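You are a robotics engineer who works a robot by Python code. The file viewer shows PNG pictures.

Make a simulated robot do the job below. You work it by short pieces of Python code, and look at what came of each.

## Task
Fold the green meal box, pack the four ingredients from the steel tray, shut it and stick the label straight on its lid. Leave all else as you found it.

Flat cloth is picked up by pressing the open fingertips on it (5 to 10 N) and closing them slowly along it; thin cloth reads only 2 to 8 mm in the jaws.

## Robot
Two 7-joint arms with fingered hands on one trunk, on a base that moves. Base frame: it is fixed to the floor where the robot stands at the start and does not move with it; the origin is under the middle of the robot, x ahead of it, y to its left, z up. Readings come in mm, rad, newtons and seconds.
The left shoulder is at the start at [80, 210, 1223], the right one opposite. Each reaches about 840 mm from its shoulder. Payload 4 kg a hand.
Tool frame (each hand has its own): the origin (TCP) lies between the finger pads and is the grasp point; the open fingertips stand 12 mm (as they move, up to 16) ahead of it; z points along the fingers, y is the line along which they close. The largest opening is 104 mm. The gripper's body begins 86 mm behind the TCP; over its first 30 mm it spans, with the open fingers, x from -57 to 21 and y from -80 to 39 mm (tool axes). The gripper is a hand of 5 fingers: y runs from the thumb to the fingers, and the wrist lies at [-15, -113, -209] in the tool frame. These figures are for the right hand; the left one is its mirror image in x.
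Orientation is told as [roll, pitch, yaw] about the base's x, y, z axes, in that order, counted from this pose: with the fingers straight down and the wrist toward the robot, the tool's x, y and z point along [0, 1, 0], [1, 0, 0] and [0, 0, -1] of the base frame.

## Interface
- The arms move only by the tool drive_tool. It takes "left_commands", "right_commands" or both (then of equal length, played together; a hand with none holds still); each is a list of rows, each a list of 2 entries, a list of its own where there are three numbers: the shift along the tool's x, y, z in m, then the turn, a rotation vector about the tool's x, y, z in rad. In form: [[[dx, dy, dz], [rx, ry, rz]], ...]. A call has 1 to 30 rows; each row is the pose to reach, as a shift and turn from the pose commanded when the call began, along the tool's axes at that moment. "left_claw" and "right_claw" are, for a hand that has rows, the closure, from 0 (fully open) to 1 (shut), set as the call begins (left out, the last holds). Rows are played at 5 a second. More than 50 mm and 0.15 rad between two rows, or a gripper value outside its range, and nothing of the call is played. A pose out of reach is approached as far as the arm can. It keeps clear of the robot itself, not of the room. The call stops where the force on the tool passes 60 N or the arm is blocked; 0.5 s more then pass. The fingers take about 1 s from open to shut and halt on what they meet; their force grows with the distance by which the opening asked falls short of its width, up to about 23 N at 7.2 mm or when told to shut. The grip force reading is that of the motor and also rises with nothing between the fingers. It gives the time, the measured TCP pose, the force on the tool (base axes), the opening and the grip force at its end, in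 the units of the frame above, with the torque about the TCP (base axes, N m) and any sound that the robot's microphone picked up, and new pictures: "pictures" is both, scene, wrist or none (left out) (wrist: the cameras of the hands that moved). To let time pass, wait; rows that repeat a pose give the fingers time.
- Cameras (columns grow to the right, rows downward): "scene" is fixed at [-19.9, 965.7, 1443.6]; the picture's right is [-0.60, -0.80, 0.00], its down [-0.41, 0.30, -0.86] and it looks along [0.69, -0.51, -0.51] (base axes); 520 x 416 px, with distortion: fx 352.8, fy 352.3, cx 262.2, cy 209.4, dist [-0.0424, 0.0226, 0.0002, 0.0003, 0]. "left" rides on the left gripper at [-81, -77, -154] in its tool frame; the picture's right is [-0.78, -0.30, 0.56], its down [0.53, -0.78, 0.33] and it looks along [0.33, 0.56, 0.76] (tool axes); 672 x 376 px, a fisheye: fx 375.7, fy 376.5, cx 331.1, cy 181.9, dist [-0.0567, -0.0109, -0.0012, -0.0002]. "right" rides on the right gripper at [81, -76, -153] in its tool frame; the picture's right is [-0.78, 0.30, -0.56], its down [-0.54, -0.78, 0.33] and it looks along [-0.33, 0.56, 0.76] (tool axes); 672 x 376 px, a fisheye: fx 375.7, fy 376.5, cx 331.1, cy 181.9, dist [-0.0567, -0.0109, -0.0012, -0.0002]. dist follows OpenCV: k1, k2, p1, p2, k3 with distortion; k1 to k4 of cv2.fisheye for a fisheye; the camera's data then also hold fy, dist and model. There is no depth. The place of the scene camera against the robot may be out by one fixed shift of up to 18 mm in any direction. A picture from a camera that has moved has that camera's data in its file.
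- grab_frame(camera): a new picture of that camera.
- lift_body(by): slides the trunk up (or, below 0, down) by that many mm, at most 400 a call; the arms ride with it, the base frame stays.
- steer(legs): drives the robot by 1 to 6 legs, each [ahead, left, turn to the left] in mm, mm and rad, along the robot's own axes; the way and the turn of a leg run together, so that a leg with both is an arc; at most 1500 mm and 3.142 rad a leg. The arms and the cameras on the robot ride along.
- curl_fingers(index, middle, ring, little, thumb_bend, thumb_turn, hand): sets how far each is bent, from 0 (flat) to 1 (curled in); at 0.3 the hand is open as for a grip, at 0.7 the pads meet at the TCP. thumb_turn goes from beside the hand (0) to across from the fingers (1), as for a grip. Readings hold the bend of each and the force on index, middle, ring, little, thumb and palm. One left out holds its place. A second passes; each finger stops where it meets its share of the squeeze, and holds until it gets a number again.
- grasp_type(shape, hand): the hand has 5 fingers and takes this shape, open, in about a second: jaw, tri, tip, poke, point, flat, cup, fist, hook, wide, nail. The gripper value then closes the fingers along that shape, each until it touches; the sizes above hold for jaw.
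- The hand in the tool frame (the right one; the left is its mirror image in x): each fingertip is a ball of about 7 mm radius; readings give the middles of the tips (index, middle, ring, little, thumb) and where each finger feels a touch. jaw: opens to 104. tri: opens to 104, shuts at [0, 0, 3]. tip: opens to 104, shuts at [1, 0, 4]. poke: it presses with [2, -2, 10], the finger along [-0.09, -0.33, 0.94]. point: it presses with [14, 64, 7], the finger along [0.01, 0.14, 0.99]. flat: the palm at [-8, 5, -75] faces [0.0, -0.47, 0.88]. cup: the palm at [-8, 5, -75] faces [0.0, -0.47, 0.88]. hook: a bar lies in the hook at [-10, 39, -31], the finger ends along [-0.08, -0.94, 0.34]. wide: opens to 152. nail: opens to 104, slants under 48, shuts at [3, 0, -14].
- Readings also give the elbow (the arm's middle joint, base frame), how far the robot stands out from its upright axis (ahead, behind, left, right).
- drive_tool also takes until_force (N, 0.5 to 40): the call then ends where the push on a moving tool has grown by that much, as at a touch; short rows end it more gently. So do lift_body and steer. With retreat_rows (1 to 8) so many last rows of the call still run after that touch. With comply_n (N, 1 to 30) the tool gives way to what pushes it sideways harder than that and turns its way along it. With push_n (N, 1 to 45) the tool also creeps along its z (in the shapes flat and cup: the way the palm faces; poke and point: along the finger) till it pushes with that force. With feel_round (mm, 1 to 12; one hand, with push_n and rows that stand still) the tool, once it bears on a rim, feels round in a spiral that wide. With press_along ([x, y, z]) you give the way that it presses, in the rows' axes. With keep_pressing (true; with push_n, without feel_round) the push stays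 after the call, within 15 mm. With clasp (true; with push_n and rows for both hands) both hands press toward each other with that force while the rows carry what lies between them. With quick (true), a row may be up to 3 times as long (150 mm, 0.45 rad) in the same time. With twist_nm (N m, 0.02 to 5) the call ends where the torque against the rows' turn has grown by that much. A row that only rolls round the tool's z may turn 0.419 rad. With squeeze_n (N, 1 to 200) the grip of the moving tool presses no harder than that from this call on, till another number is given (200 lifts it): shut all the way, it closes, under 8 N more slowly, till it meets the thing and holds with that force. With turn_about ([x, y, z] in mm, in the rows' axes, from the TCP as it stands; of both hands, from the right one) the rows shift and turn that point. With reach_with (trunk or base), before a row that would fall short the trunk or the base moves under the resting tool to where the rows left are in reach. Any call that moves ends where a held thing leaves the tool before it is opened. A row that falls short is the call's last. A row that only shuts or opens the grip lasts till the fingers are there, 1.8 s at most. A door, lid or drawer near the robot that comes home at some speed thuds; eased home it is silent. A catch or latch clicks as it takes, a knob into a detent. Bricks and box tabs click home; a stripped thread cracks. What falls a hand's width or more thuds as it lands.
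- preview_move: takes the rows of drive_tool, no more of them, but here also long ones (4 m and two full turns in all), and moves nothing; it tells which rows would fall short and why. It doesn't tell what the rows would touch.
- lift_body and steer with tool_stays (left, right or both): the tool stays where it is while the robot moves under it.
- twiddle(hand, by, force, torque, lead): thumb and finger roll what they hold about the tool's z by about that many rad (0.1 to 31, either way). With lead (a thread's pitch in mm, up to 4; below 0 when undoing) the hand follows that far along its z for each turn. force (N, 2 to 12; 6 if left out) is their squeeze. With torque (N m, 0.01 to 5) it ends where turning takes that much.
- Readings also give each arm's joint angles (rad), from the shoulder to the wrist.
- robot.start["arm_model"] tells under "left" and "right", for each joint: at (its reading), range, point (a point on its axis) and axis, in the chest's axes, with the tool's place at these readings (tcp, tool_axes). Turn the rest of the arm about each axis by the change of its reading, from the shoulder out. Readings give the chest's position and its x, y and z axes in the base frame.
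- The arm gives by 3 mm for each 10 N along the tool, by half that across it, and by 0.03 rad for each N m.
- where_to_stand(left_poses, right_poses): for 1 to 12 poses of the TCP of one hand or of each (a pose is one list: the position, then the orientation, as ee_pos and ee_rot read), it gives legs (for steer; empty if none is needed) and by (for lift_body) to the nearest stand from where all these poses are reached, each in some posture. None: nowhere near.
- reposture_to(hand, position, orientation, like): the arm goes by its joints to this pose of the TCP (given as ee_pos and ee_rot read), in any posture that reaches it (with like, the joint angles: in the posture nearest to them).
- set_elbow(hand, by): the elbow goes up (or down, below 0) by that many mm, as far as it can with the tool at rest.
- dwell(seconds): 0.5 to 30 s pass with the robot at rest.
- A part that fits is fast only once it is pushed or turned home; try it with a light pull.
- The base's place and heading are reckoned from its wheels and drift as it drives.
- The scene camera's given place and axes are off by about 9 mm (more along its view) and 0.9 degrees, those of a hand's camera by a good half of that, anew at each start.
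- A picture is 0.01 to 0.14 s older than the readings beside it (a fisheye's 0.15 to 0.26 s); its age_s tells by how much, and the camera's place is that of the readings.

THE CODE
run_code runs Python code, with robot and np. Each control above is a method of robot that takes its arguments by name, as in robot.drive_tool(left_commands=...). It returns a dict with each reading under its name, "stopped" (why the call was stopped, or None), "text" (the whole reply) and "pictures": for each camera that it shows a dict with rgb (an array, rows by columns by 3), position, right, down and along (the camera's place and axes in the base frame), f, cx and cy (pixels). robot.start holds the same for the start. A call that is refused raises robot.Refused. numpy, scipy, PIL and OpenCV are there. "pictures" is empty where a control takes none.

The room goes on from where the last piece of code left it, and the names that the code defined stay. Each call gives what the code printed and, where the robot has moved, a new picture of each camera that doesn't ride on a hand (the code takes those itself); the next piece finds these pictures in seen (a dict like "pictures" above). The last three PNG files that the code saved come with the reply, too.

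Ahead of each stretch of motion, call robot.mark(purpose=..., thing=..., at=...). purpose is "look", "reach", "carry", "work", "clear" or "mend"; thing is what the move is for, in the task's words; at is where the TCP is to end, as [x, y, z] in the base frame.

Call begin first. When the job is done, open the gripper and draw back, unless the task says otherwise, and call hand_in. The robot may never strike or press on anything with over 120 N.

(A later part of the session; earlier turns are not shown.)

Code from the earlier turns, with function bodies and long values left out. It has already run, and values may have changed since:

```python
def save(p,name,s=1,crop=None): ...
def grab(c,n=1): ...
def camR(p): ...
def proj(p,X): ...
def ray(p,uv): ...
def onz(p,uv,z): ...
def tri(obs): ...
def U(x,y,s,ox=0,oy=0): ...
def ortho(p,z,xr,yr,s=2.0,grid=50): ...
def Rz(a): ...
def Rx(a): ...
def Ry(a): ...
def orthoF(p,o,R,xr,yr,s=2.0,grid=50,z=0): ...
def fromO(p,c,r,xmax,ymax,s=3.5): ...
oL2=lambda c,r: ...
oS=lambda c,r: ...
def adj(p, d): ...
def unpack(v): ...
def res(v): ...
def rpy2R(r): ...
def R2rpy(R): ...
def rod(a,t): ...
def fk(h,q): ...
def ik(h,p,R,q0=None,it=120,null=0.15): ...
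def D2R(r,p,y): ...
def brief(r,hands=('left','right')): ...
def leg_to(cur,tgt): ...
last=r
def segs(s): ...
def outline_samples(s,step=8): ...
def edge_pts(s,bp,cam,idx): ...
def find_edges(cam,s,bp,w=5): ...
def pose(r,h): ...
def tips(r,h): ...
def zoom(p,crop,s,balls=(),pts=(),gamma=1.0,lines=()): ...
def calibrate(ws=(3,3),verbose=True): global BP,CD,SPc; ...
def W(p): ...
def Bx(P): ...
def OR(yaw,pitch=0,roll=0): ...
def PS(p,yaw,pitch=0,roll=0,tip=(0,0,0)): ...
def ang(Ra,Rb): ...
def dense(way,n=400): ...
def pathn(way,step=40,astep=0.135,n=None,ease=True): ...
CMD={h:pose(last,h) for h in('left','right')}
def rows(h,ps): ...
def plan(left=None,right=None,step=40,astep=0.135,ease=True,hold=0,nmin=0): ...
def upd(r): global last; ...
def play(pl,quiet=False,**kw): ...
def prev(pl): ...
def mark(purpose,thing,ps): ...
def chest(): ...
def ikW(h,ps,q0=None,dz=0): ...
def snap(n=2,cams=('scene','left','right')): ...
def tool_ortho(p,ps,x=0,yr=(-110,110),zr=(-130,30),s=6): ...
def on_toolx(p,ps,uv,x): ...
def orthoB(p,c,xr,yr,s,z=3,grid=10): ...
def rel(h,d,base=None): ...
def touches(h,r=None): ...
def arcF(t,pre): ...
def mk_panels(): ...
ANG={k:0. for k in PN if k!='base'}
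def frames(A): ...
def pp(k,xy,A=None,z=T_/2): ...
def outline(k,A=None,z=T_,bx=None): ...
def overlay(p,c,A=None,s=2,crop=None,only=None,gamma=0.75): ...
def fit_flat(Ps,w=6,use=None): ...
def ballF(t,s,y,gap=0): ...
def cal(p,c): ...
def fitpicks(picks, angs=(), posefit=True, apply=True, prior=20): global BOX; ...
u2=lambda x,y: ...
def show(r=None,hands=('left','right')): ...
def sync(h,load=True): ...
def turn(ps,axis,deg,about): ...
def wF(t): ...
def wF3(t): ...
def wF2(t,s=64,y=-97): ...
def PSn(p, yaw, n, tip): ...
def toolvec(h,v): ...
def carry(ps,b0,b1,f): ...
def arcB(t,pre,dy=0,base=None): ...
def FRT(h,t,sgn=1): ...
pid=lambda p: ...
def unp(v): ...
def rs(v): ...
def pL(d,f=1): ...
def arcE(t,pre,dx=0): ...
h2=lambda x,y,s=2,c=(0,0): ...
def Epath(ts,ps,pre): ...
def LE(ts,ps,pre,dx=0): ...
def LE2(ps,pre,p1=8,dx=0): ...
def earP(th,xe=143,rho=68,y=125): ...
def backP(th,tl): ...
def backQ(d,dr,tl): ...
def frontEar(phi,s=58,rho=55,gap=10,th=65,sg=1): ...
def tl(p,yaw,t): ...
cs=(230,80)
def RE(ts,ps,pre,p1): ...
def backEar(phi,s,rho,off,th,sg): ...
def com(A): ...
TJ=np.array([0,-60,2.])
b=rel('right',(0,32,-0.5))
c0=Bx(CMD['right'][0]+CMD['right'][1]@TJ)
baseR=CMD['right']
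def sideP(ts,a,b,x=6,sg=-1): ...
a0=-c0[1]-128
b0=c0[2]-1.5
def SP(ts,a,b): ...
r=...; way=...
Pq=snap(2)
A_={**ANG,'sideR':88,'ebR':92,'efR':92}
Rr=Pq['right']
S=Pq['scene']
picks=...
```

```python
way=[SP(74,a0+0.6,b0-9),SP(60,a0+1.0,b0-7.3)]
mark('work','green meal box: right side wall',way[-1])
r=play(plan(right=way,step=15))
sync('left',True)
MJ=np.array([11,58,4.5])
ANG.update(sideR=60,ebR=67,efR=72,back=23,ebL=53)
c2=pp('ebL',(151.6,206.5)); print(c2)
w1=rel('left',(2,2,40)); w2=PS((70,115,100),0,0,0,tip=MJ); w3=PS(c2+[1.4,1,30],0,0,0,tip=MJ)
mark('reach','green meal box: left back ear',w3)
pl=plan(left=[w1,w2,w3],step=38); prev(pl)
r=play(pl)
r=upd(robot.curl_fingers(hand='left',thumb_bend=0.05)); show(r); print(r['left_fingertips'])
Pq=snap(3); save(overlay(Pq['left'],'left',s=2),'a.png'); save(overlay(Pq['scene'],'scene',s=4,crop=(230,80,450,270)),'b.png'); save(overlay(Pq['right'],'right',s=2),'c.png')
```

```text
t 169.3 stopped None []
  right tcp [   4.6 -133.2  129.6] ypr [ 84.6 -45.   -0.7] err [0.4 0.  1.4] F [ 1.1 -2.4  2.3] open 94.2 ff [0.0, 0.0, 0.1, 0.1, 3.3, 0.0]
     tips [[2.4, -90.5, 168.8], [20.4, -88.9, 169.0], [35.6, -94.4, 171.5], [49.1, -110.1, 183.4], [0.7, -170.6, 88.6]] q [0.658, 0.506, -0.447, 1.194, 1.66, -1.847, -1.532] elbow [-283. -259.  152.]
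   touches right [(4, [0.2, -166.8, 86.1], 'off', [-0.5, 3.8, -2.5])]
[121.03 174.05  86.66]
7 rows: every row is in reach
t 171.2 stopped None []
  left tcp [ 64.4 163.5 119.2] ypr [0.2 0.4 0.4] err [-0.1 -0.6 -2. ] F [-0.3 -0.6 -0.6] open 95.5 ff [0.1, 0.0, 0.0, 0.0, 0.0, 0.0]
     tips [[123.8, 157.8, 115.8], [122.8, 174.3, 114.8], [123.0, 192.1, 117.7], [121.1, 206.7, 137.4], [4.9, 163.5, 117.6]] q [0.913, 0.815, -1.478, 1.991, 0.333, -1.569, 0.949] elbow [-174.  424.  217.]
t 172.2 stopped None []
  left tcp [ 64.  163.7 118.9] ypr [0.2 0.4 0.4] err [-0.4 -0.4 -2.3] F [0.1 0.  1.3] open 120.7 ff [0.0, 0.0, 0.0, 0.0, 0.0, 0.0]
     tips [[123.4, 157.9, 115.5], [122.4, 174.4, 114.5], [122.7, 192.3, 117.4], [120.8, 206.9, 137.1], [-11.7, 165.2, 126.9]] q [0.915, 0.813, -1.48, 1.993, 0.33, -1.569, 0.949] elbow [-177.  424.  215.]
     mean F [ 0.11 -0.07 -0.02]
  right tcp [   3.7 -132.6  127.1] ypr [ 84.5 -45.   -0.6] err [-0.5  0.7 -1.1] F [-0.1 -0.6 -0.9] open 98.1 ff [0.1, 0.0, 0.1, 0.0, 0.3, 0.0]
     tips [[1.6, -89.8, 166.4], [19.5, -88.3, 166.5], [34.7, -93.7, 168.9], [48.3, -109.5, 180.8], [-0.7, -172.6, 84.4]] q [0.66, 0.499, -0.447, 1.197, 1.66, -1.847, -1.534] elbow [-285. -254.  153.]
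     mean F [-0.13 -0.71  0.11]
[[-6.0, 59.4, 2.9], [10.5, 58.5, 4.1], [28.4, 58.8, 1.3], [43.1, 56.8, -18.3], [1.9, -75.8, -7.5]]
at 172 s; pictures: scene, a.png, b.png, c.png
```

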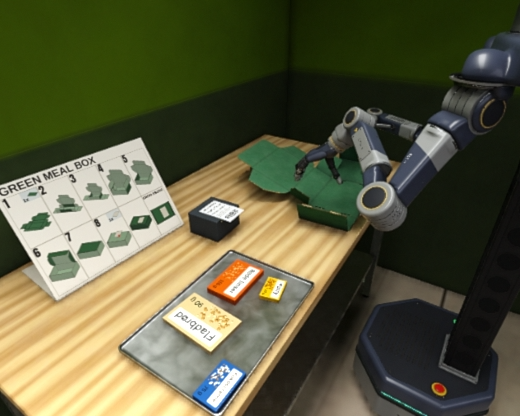

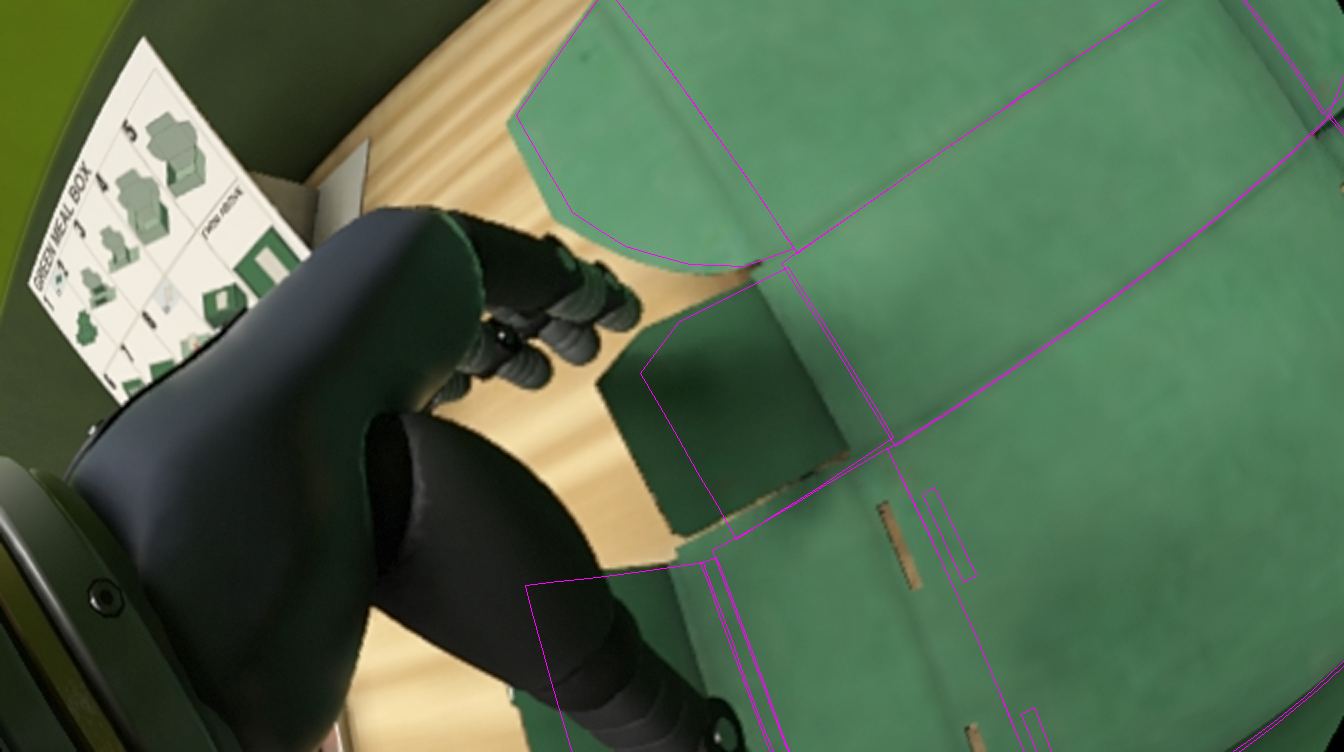

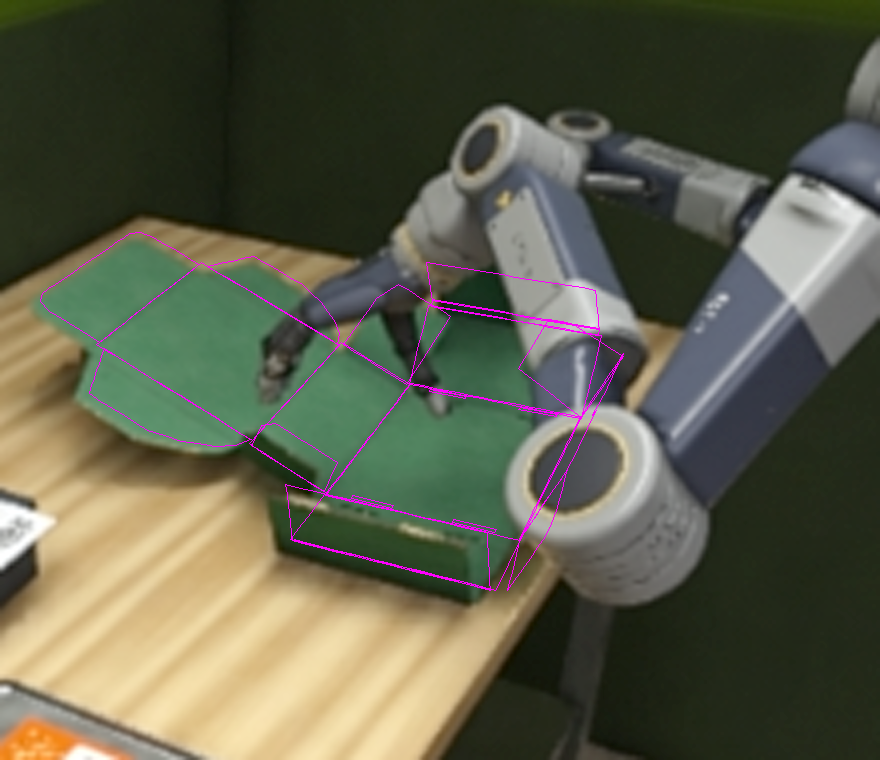

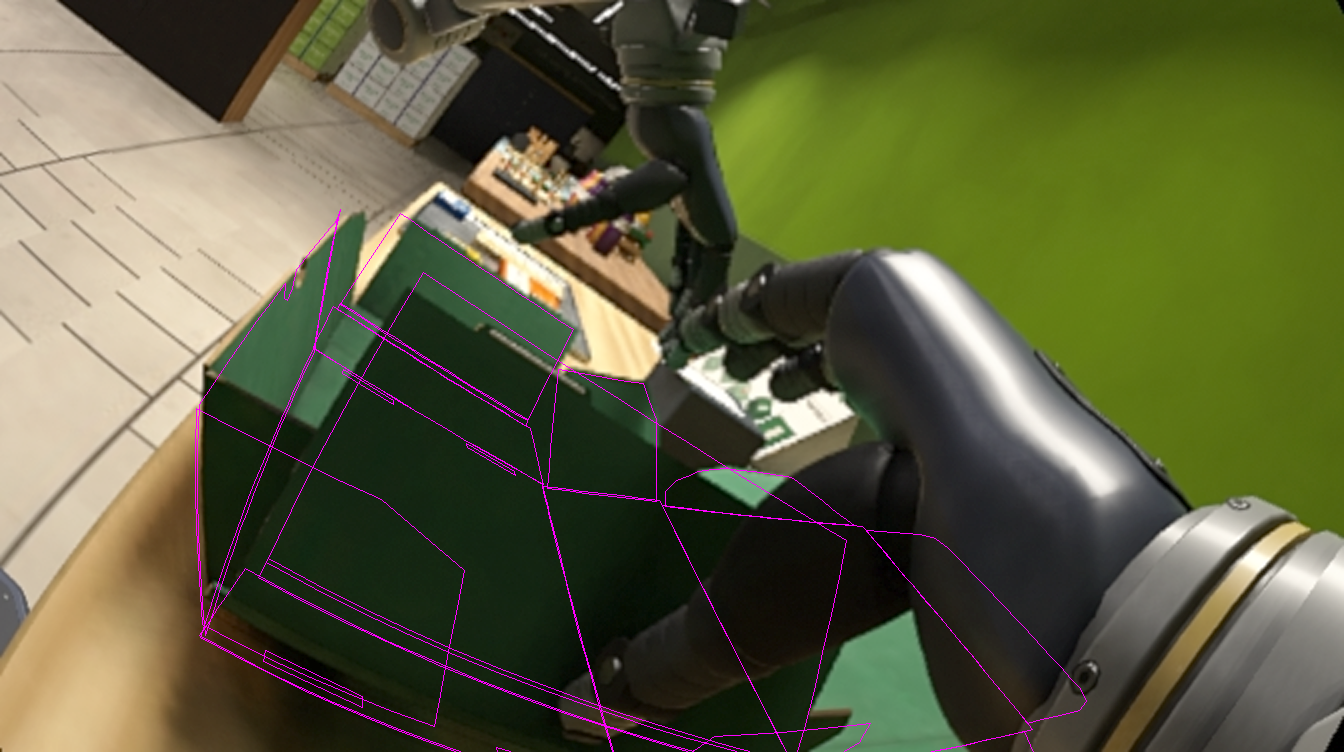

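```python
L=Pq['left'];Rr=Pq['right'];S=Pq['scene']
picks=[('left',L,'base',(45.5,121.3),3,h2(900,546)),('left',L,'sideL',(87.5,211.5),3,h2(677,549)),('left',L,'ebL',(151.6,206.5),1.5,h2(596,383)),('left',L,'ebL',(90.3,206.5),1.5,h2(678,537)),('left',L,'dustL',(307,190.2),1.5,h2(507,123)),('left',L,'back',(170,119),3,h2(762,263)),('left',L,'base',(87,-126),3,h2(1312,135)),('left',L,'base',(88.5,125),3,h2(849,455)),
('scene',S,'inL',(81,298),1.5,h2(267,503,4,cs)),('scene',S,'inL',(-81,298),1.5,h2(468,548,4,cs)),('scene',S,'dustL',(307,190.2),1.5,h2(75,397,4,cs))]
bx,A=fitpicks(picks,('back','ebL','lid'),prior=30)
picks=[('right',Rr,'front',(-169.4,-125),1.5,h2(206,367)),('right',Rr,'inR',(-81,-298),0,h2(411,287)),('right',Rr,'sideR',(-87.5,-211.5),1.5,h2(212,588))]
ANG['topR']=10; ANG['inR']=58
bx,A=fitpicks(picks,('front','inR','sideR'),posefit=False)
r=upd(robot.curl_fingers(hand='left',index=0.2,middle=0.2,ring=0.2,little=0.2,thumb_bend=0.0)); show(r); print(r['left_fingertips'])
Pq=snap(3); save(overlay(Pq['left'],'left',s=2),'a.png'); save(overlay(Pq['right'],'right',s=2),'c.png')
print(pp('ebL',(151.6,206.5)))
```

```text
shift [ 2.02 19.1 ] turn -1.72 {'back': 21.0, 'ebL': 50.5, 'lid': 0.2} res [0.9 0.9 1.3 1.5 0.6 1.5 0.8 2.1 2.6 1.1 1.1]
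shift [0. 0.] turn 0.00 {'front': 67.5, 'inR': 56.8, 'sideR': 45.5} res [0.8 0.5 2.6]
t 173.1 stopped None []
  left tcp [ 57.7 146.4 118.9] ypr [2.  0.4 0.4] err [-0.4 -0.3 -2.3] F [0.5 0.2 0.7] open 135.6 ff [0.0, 0.0, 0.1, 0.0, 0.0, 0.0]
     tips [[130.5, 141.2, 123.0], [133.6, 160.5, 117.9], [130.6, 177.8, 123.4], [120.7, 193.8, 142.8], [-20.6, 146.0, 126.6]] q [0.915, 0.813, -1.48, 1.993, 0.33, -1.567, 0.949] elbow [-191.  399.  215.]
     mean F [-0.04  0.21 -0.12]
  right tcp [   6.1 -151.6  127. ] ypr [ 86.2 -45.   -0.6] err [-0.6  0.6 -1.2] F [ 0.7 -0.5 -0.3] open 95.9 ff [0.0, 0.1, 0.1, 0.0, 0.2, 0.0]
     tips [[2.7, -108.9, 166.3], [20.6, -106.8, 166.4], [36.0, -111.9, 168.8], [50.0, -127.2, 180.7], [1.9, -192.4, 83.3]] q [0.66, 0.499, -0.447, 1.197, 1.66, -1.847, -1.534] elbow [-280. -283.  150.]
     mean F [ 0.12 -0.36  0.19]
[[-7.7, 72.6, -4.7], [11.5, 76.4, 0.5], [28.9, 73.9, -4.8], [45.4, 64.4, -24.0], [2.3, -78.3, -7.1]]
[124.72 176.86  83.37]
at 173 s; pictures: scene, a.png, c.png
```

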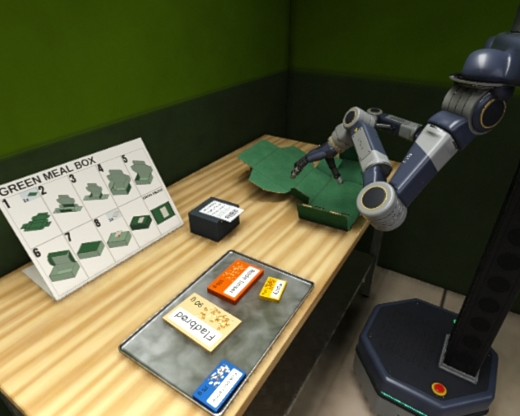

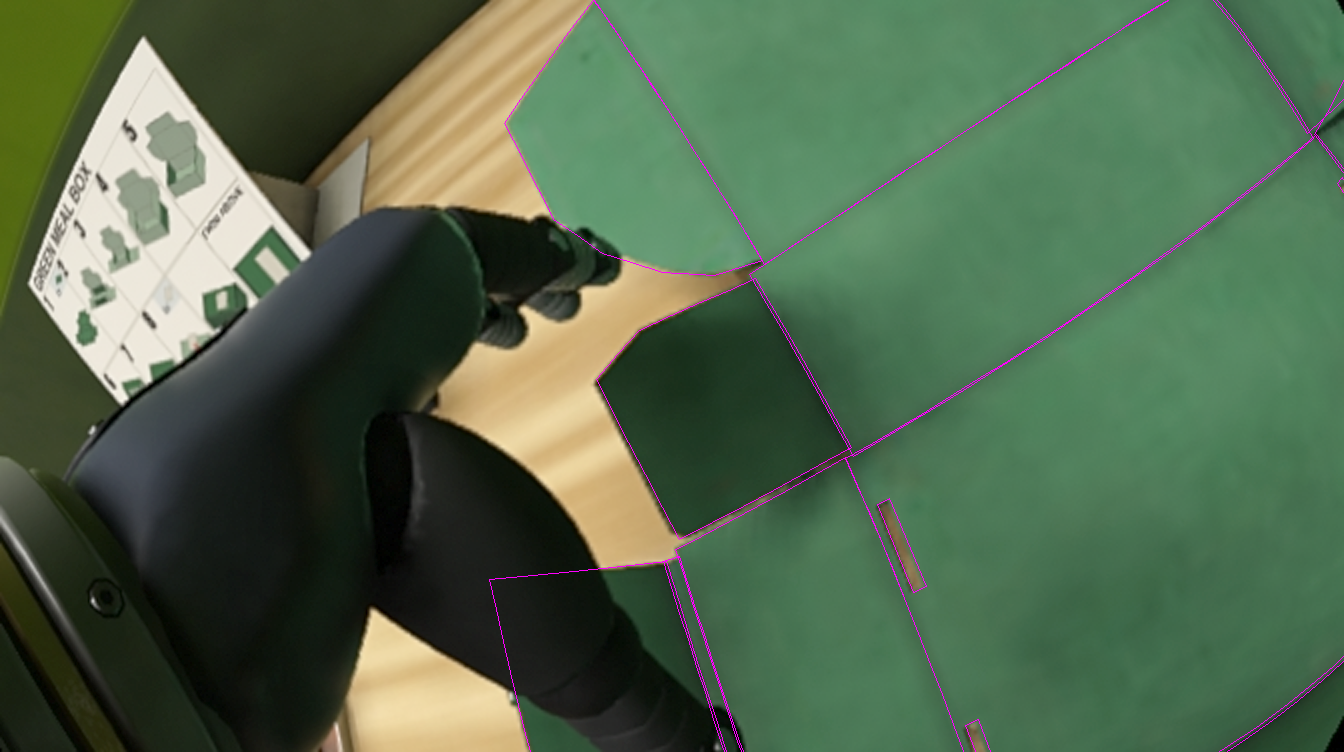

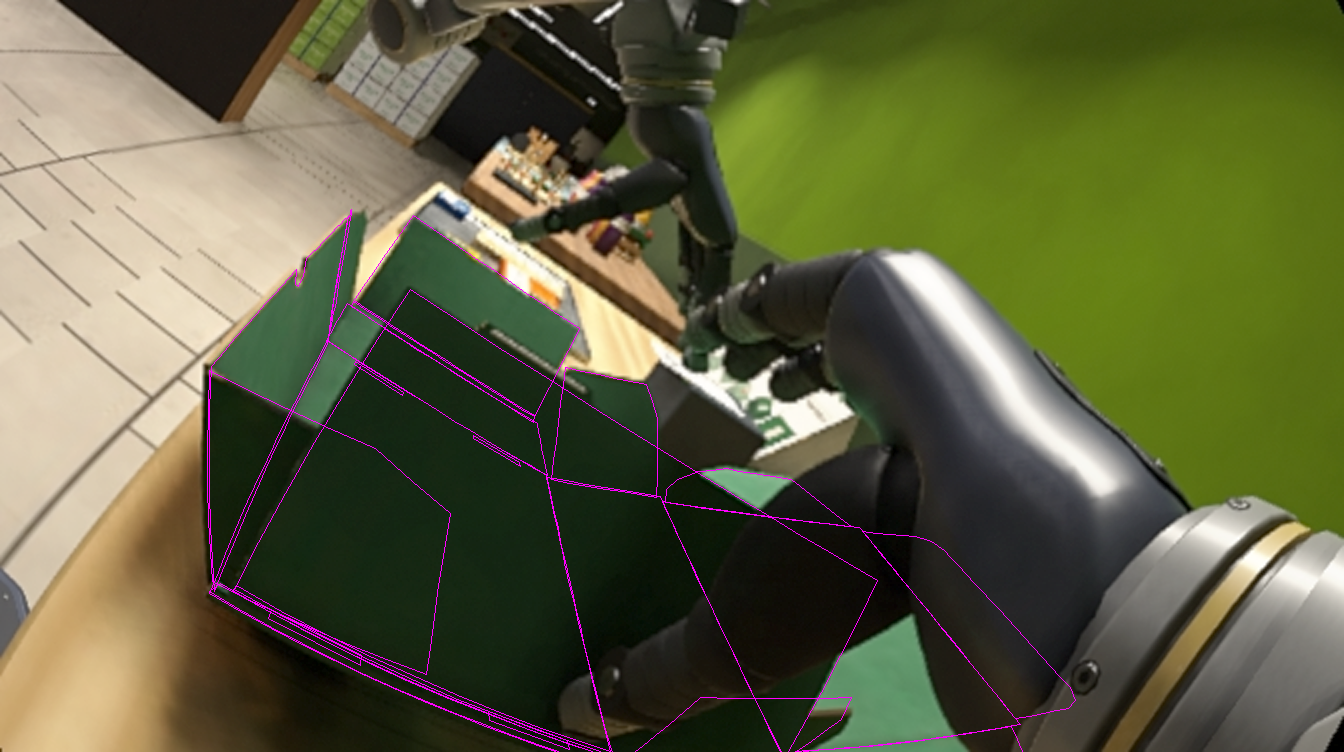

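```python
MJ=np.array([11.5,76.4,0.5]); sync('left',False)
def ballB(th,phi,d,gap):
    s=64.6+0.435*d+0.9*(6.5+gap); rho=81.5-0.9*d+0.435*(6.5+gap)
    return backEar(phi,s,rho,0,th,1)
b1=ballB(21,50.5,4,12)+[0,0,4]; b2=ballB(21,50.5,4,2.0); print(b1,b2)
way=[PS(b1,0,0,0,tip=MJ),PS(b2,0,0,0,tip=MJ)]
mark('reach','green meal box: left back ear',way[-1])
r=play(plan(left=way,step=14))
Pq=snap(3); L=Pq['left']
save(zoom(cal(L,'left'),(230,120,400,280),6,balls=[tips(r,'left')[1]],gamma=0.65,lines=[outline('ebL',None)]),'a.png')
save(zoom(cal(Pq['scene'],'scene'),(270,170,330,220),14,balls=[tips(r,'left')[1]],gamma=0.65,lines=[outline('ebL',None)]),'b.png')
save(zoom(cal(Pq['right'],'right'),(290,150,380,230),10,balls=[tips(r,'left')[1]],gamma=0.65,lines=[outline('ebL',None)]),'c.png')
```

```text
[140.71 179.67  97.16] [133.51 176.9   86.8 ]
t 174.7 stopped None []
  left tcp [ 58.  166.5  84.6] ypr [ 0.   0.  -0.5] err [ 0.9  1.1 -2.7] F [ 0.7  0.  -1. ] open 135.7 ff [0.0, 0.1, 0.0, 0.0, 0.1, 0.1]
     tips [[130.6, 158.9, 89.4], [134.4, 178.0, 84.0], [131.9, 195.5, 89.2], [122.4, 212.1, 108.2], [-20.3, 168.9, 91.7]] q [1.094, 0.759, -1.614, 1.962, 0.3, -1.393, 0.866] elbow [-232.  413.  205.]
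at 175 s; pictures: scene, a.png, b.png, c.png
```

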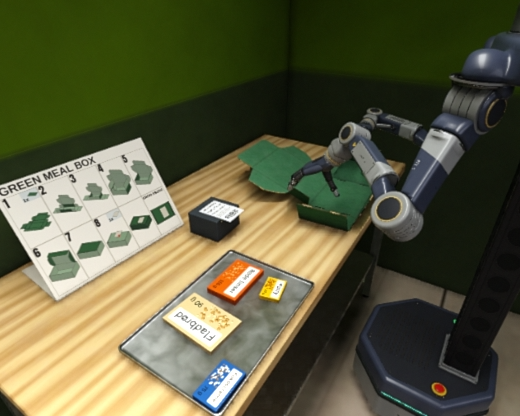

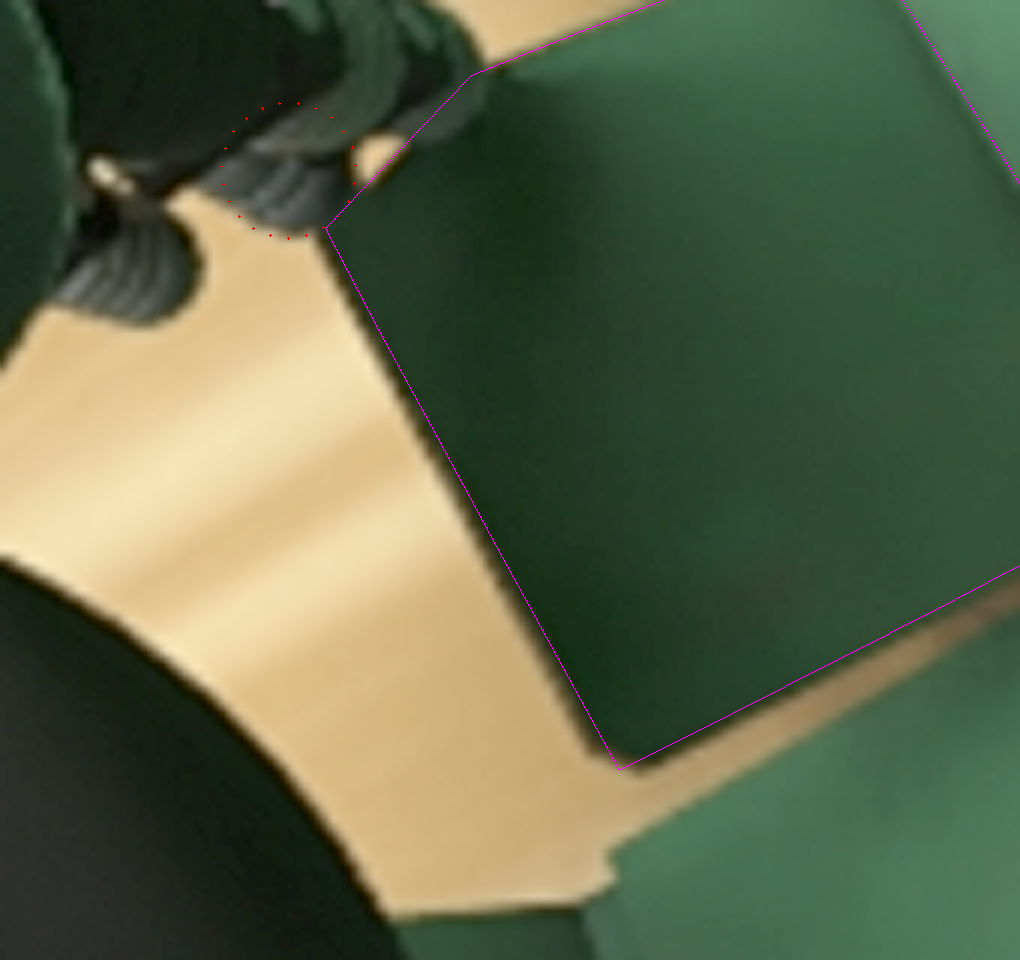

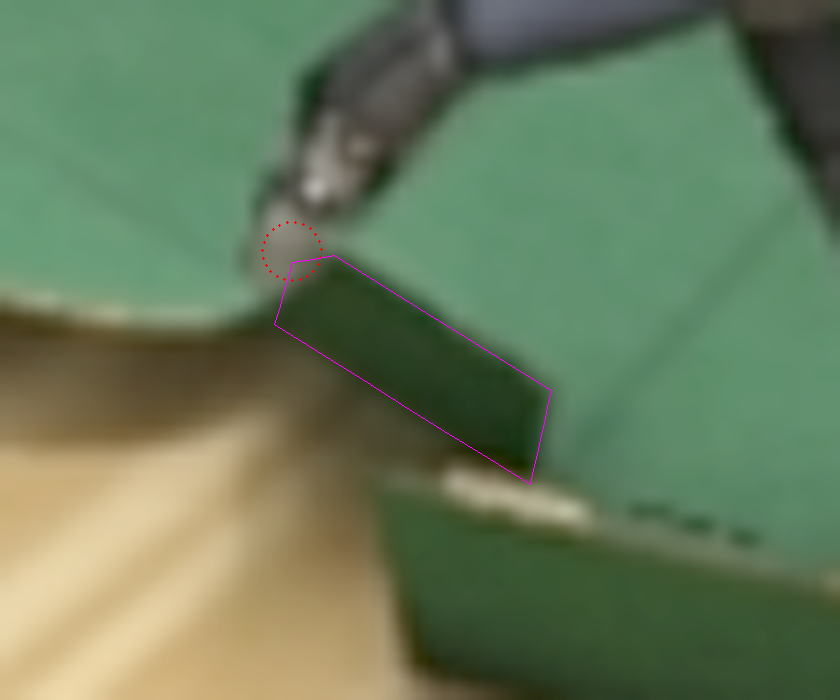

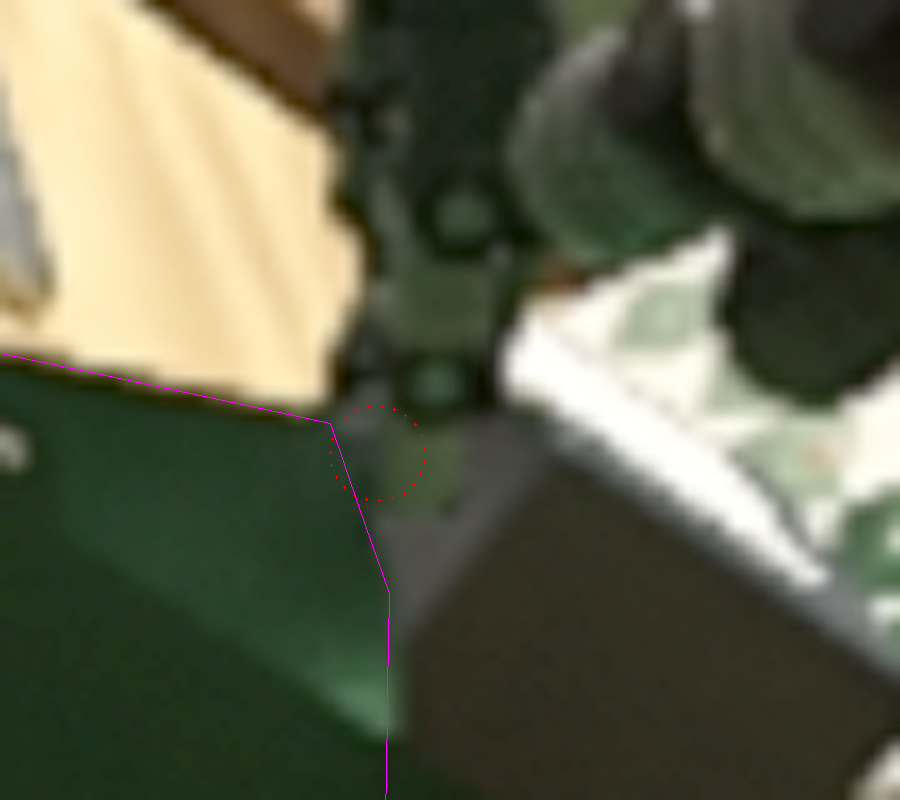

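```python
sync('right',False)
w1=PS((2,-203,88),86,-38,0,tip=TJ); w2=PS((0,-177,126),88,-3,0,tip=(0,0,3.5))
mark('reach','green meal box: right inner wall',w2)
pl=plan(right=[w1,w2],step=30); prev(pl)
r=play(pl,right_claw=0.35)
r=play({'right':[CMD['right']]},right_claw=1.0,squeeze_n=14); show(r,['left'])
Pq=snap(3); L=Pq['left']
save(overlay(L,'left',s=2),'a.png'); save(overlay(Pq['right'],'right',s=2),'b.png')
```

```text
7 rows: every row is in reach
t 177.1 stopped None []
  right tcp [  -1.4 -175.6  130.2] ypr [87.8 -3.2  0.1] err [-1.4  1.6  0.7] F [ 0.1 -0.1  1.4] open 70.0 ff [0.0, 0.0, 0.1, 0.0, 0.0, 0.0]
     tips [[-5.7, -134.6, 128.0], [12.1, -134.9, 127.6], [27.7, -135.2, 132.6], [42.2, -136.6, 144.4], [-3.9, -217.4, 124.4]] q [0.733, 0.703, -0.796, 1.559, 1.269, -1.838, -1.176] elbow [-250. -332.  185.]
t 180.2 stopped None []
  right tcp [  -1.5 -175.9  130.2] ypr [88.1 -3.2 -0.1] err [-1.5  1.3  0.7] F [-0.1 -0.8 -0.8] open 0.0 ff [7.1, 3.4, 3.1, 0.0, 14.1, 0.0]
     tips [[-7.7, -174.1, 126.5], [9.3, -173.2, 126.0], [25.8, -173.5, 129.4], [42.6, -137.2, 143.9], [-2.1, -187.0, 126.6]] q [0.733, 0.703, -0.796, 1.559, 1.269, -1.84, -1.178] elbow [-250. -332.  185.]
     mean F [-0.19  0.04  0.07]
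   touches right [(0, [-7.6, -179.3, 128.2], 'off', [0.0, -5.2, 1.7]), (1, [8.7, -178.1, 129.0], 'off', [-0.6, -4.9, 3.0]), (2, [25.8, -177.7, 130.2], 'off', [0.1, -4.2, 0.8]), (4, [-1.4, -181.6, 125.4], 'off', [0.7, 5.4, -1.2])]
t 180.2 stopped None []
  left tcp [ 58.1 166.7  84.4] ypr [ 0.1  0.2 -0.5] err [ 1.   1.3 -2.9] F [0.6 0.1 0.1] open 135.7 ff [0.0, 0.3, 0.0, 0.1, 0.0, 0.1]
     tips [[130.7, 159.1, 88.9], [134.7, 177.6, 83.8], [132.0, 195.7, 88.7], [122.5, 212.4, 107.8], [-20.2, 169.0, 91.7]] q [1.093, 0.759, -1.611, 1.962, 0.302, -1.396, 0.866] elbow [-231.  410.  207.]
     mean F [-0.08  0.08  0.11]
at 180 s; pictures: scene, a.png, b.png
```

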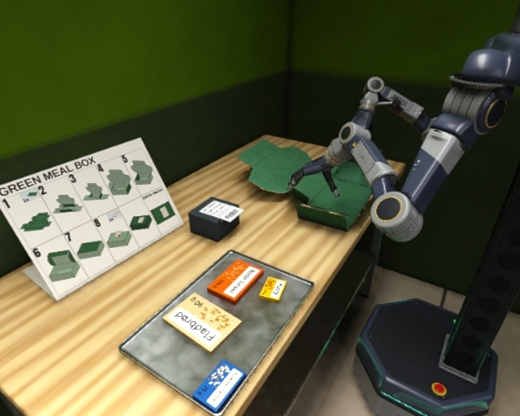

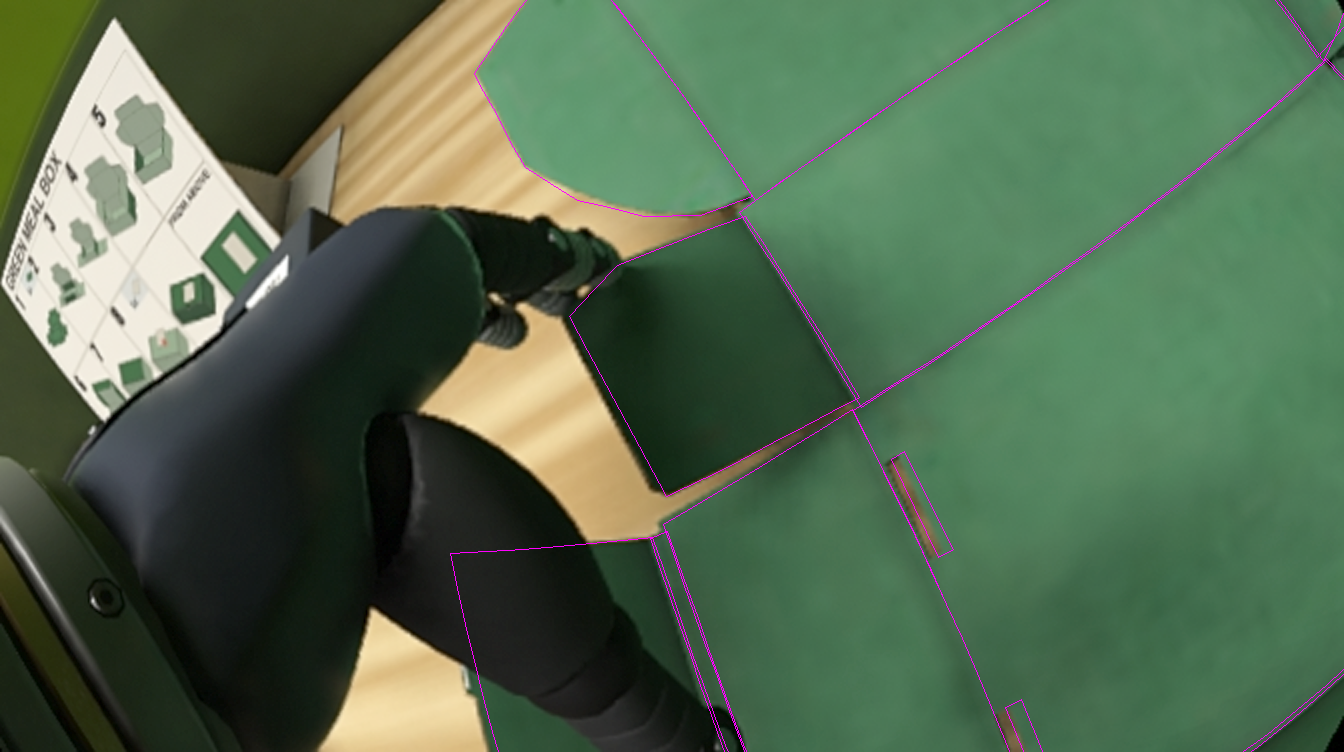

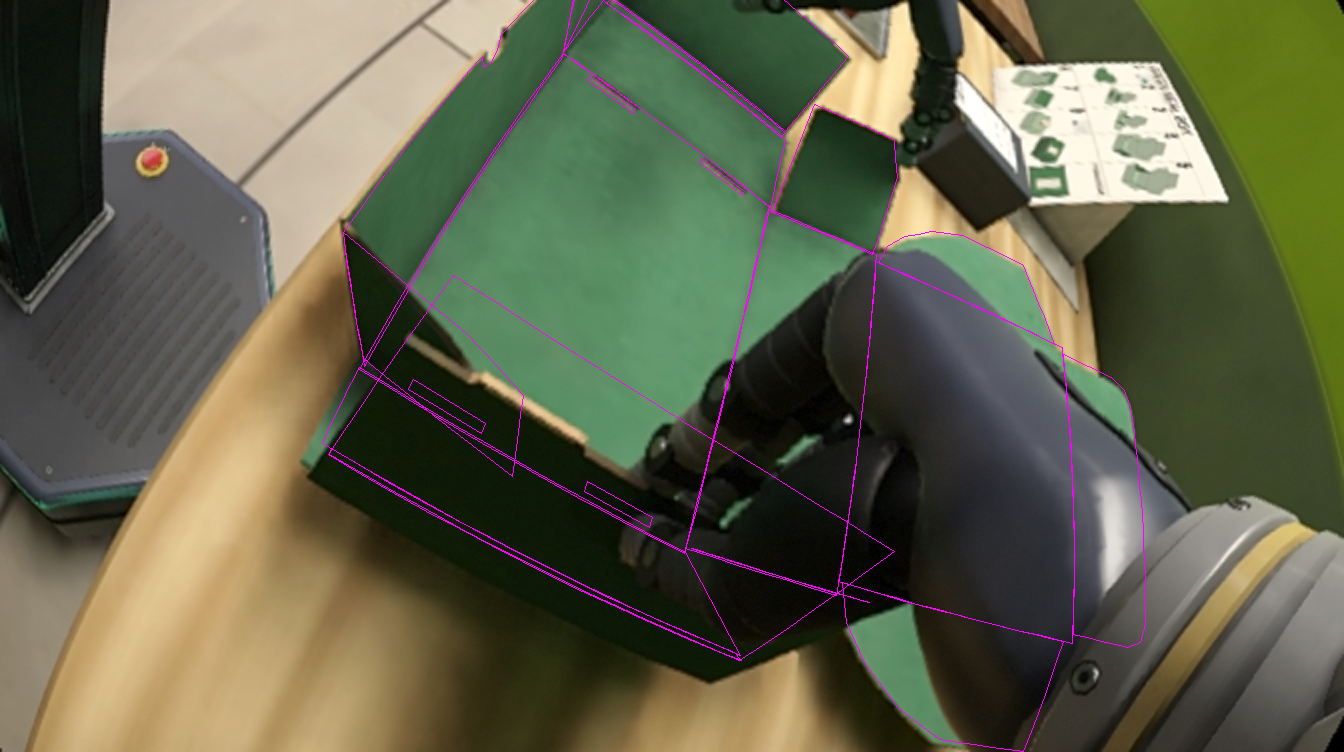

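```python
sync('left',False); MJ=np.array(last['left_fingertips'][1]); cB=Bx(CMD['left'][0]+CMD['left'][1]@MJ); baseL=CMD['left']
ref=ballB(21,50.5,4,0); ddB=cB-ref; print(cB,ref,ddB)
def BB(th,phi,pre,dz=0,fd=1.0):
    d=4+8.5*(th-21)/70; p=ballB(th,phi,d,0); rv=p-np.array([87,125,1.5]); rv/=np.linalg.norm(rv)
    return rel('left',p-pre*rv+[0,0,dz]+ddB*fd-cB,baseL)
mark('work','green meal box: back wall',BB(88,86,2))
r=play(plan(left=[BB(21,50.5,4)],step=2.5,ease=False,hold=1)); show(r,['right'])
if r['left_finger forces'][1]>1.8:
    way=[BB(23,61,4,fd=0.9),BB(28,73,4,fd=0.7),BB(36,81,3.6,fd=0.5)]
    r=play(plan(left=way,step=9)); show(r,['right'])
Pq=snap(2); L=Pq['left']; A_={**ANG,'back':36,'ebL':81,'sideR':39}
save(overlay(L,'left',A=A_,s=2),'a.png'); save(overlay(Pq['right'],'right',A=A_,s=2),'b.png')
```

```text
[134.71 177.58  83.78] [132.07 176.35  85.52] [ 2.64  1.23 -1.74]
t 181.3 stopped None []
  left tcp [ 57.6 164.4  81.7] ypr [ 0.1  0.1 -0.5] err [ 1.1 -0.4  0.4] F [0.4 0.4 0.2] open 135.7 ff [0.2, 0.7, 0.1, 0.0, 0.1, 0.1]
     tips [[130.2, 156.9, 86.4], [130.4, 174.4, 79.6], [131.4, 193.5, 86.2], [121.9, 210.1, 105.3], [-20.7, 166.7, 88.9]] q [1.098, 0.75, -1.623, 1.965, 0.29, -1.393, 0.869] elbow [-231.  414.  206.]
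   touches left [(0, [131.5, 163.0, 82.1], 'off', [1.3, 6.2, -4.3]), (1, [126.4, 169.1, 85.4], 'off', [-4.1, -5.3, 5.7])]
t 181.3 stopped None []
  right tcp [  -1.6 -175.9  130.3] ypr [88.1 -3.2 -0.1] err [-1.6  1.3  0.8] F [-0.8 -1.4  0.6] open 0.0 ff [7.1, 3.4, 3.0, 0.1, 14.1, 0.0]
     tips [[-7.1, -173.8, 126.0], [9.2, -173.2, 126.1], [25.7, -173.5, 129.5], [42.2, -142.5, 145.0], [-2.2, -187.0, 126.7]] q [0.733, 0.705, -0.796, 1.557, 1.269, -1.84, -1.178] elbow [-250. -332.  185.]
   touches right [(0, [-8.2, -178.9, 127.8], 'off', [-1.1, -5.1, 1.8]), (1, [8.8, -178.2, 127.4], 'off', [-0.4, -5.1, 1.3]), (2, [25.0, -177.5, 130.5], 'off', [-0.7, -4.0, 1.0]), (4, [-1.3, -181.2, 125.4], 'off', [0.9, 5.8, -1.3])]
at 181 s; pictures: scene, a.png, b.png
```

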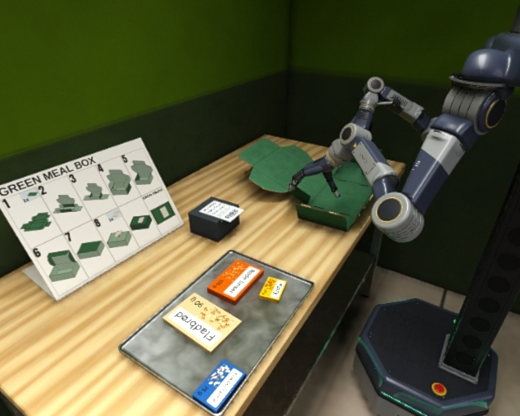

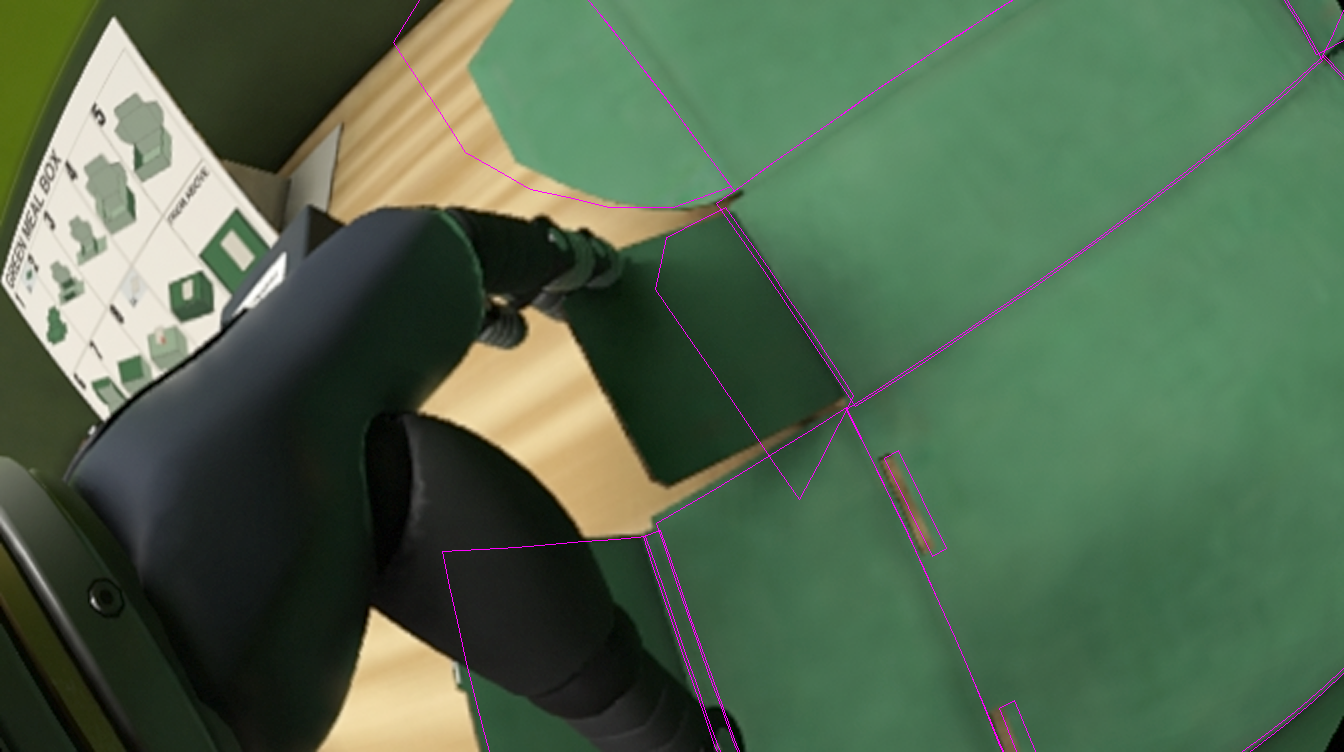

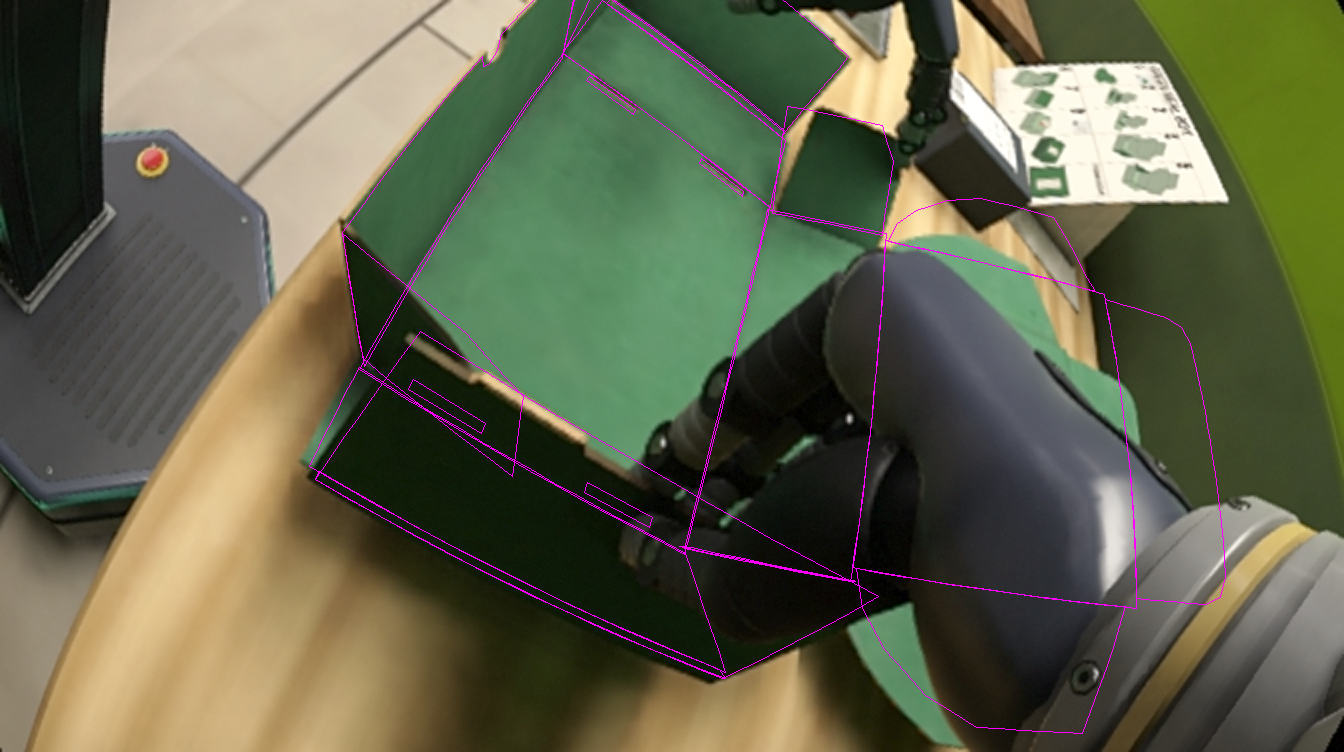

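```python
print(last['left_fingertips'])
ANG['ebL']=55.5; ANG['sideR']=39
sync('left',False); MJ=np.array([11.3,75.5,1.0]); cB=Bx(CMD['left'][0]+CMD['left'][1]@MJ); baseL=CMD['left']; ddB=np.zeros(3); print(cB)
p1=ballB(21,52,5,3.5); p2=ballB(21,55.3,5,3)
way=[rel('left',p1-cB,baseL),rel('left',p2-cB,baseL),BB(21,55.3,-1),BB(21,55.3,3.5)]
mark('mend','green meal box: left back ear',way[-1])
r=play(plan(left=way,step=5,ease=False,hold=1)); show(r,['right'])
o=Bx(tips(r,'left')[1])-np.array([87,125,1.5]); print('ball s,n,y',o@[np.cos(.367),0,np.sin(.367)],o@[-np.sin(.367),0,np.cos(.367)],o[1])
Pq=snap(2); save(zoom(cal(Pq['left'],'left'),(230,100,400,260),6,balls=[tips(r,'left')[1]],gamma=0.65,lines=[outline('ebL',None)]),'a.png')
```

```text
[[-7.7, 72.6, -4.7], [9.9, 72.9, 1.9], [28.9, 73.9, -4.8], [45.4, 64.4, -24.0], [2.3, -78.3, -7.1]]
[133.05 175.81  80.53]
t 183.0 stopped None []
  left tcp [ 53.1 156.9  88. ] ypr [ 0.1  0.2 -0.5] err [-0.6 -1.2  0.3] F [ 0.4  0.4 -0.2] open 135.7 ff [0.1, 0.3, 0.0, 0.0, 0.0, 0.0]
     tips [[125.5, 149.2, 92.1], [129.6, 167.7, 86.2], [127.0, 185.9, 92.3], [117.5, 202.5, 111.4], [-25.2, 159.2, 95.3]] q [1.072, 0.747, -1.609, 1.984, 0.283, -1.429, 0.885] elbow [-227.  410.  203.]
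   touches left [(1, [127.2, 161.8, 96.2], 'off', [-2.4, -5.8, 10.1])]
t 183.0 stopped None []
  right tcp [  -1.6 -175.8  130.2] ypr [88.1 -3.3 -0.1] err [-1.6  1.4  0.7] F [-0.5  0.1 -0.2] open 0.0 ff [6.5, 2.8, 3.1, 0.0, 12.9, 0.0]
     tips [[-6.5, -173.3, 125.8], [9.2, -173.1, 126.0], [26.6, -173.6, 129.9], [41.4, -145.7, 143.3], [-2.1, -186.9, 126.5]] q [0.733, 0.705, -0.796, 1.557, 1.269, -1.84, -1.178] elbow [-250. -332.  185.]
   touches right [(0, [-6.3, -177.5, 127.2], 'off', [0.2, -4.2, 1.4]), (1, [8.1, -178.7, 127.6], 'off', [-1.1, -5.7, 1.6]), (2, [26.2, -179.0, 131.2], 'off', [-0.4, -5.5, 1.3]), (4, [-1.4, -181.9, 126.3], 'off', [0.8, 5.0, -0.2])]
ball s,n,y 70.15463561195202 63.75807040843264 42.65491044928339
at 183 s; pictures: scene, a.png
```

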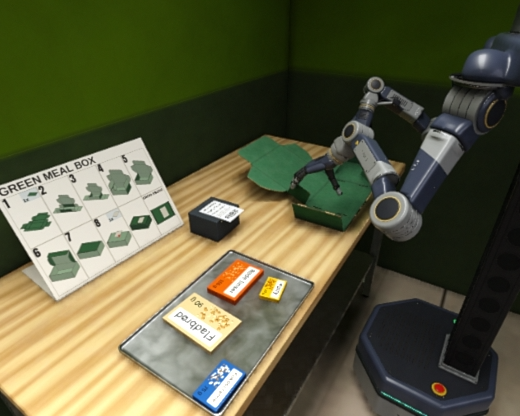

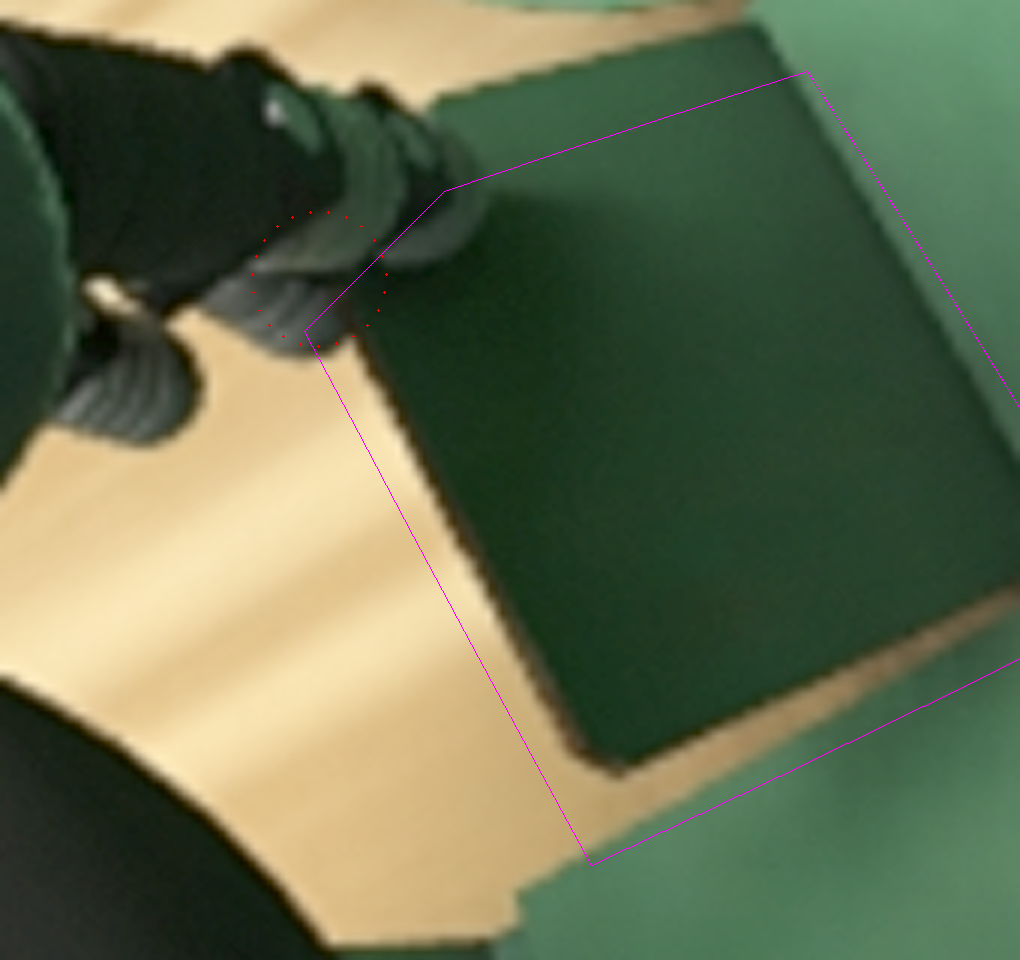

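```python
save(overlay(Pq['left'],'left',s=2),'a.png'); save(overlay(Pq['right'],'right',s=2),'b.png'); save(overlay(Pq['scene'],'scene',s=5,crop=(230,120,430,260)),'c.png')
```

```text
at 183 s; pictures: a.png, b.png, c.png
```

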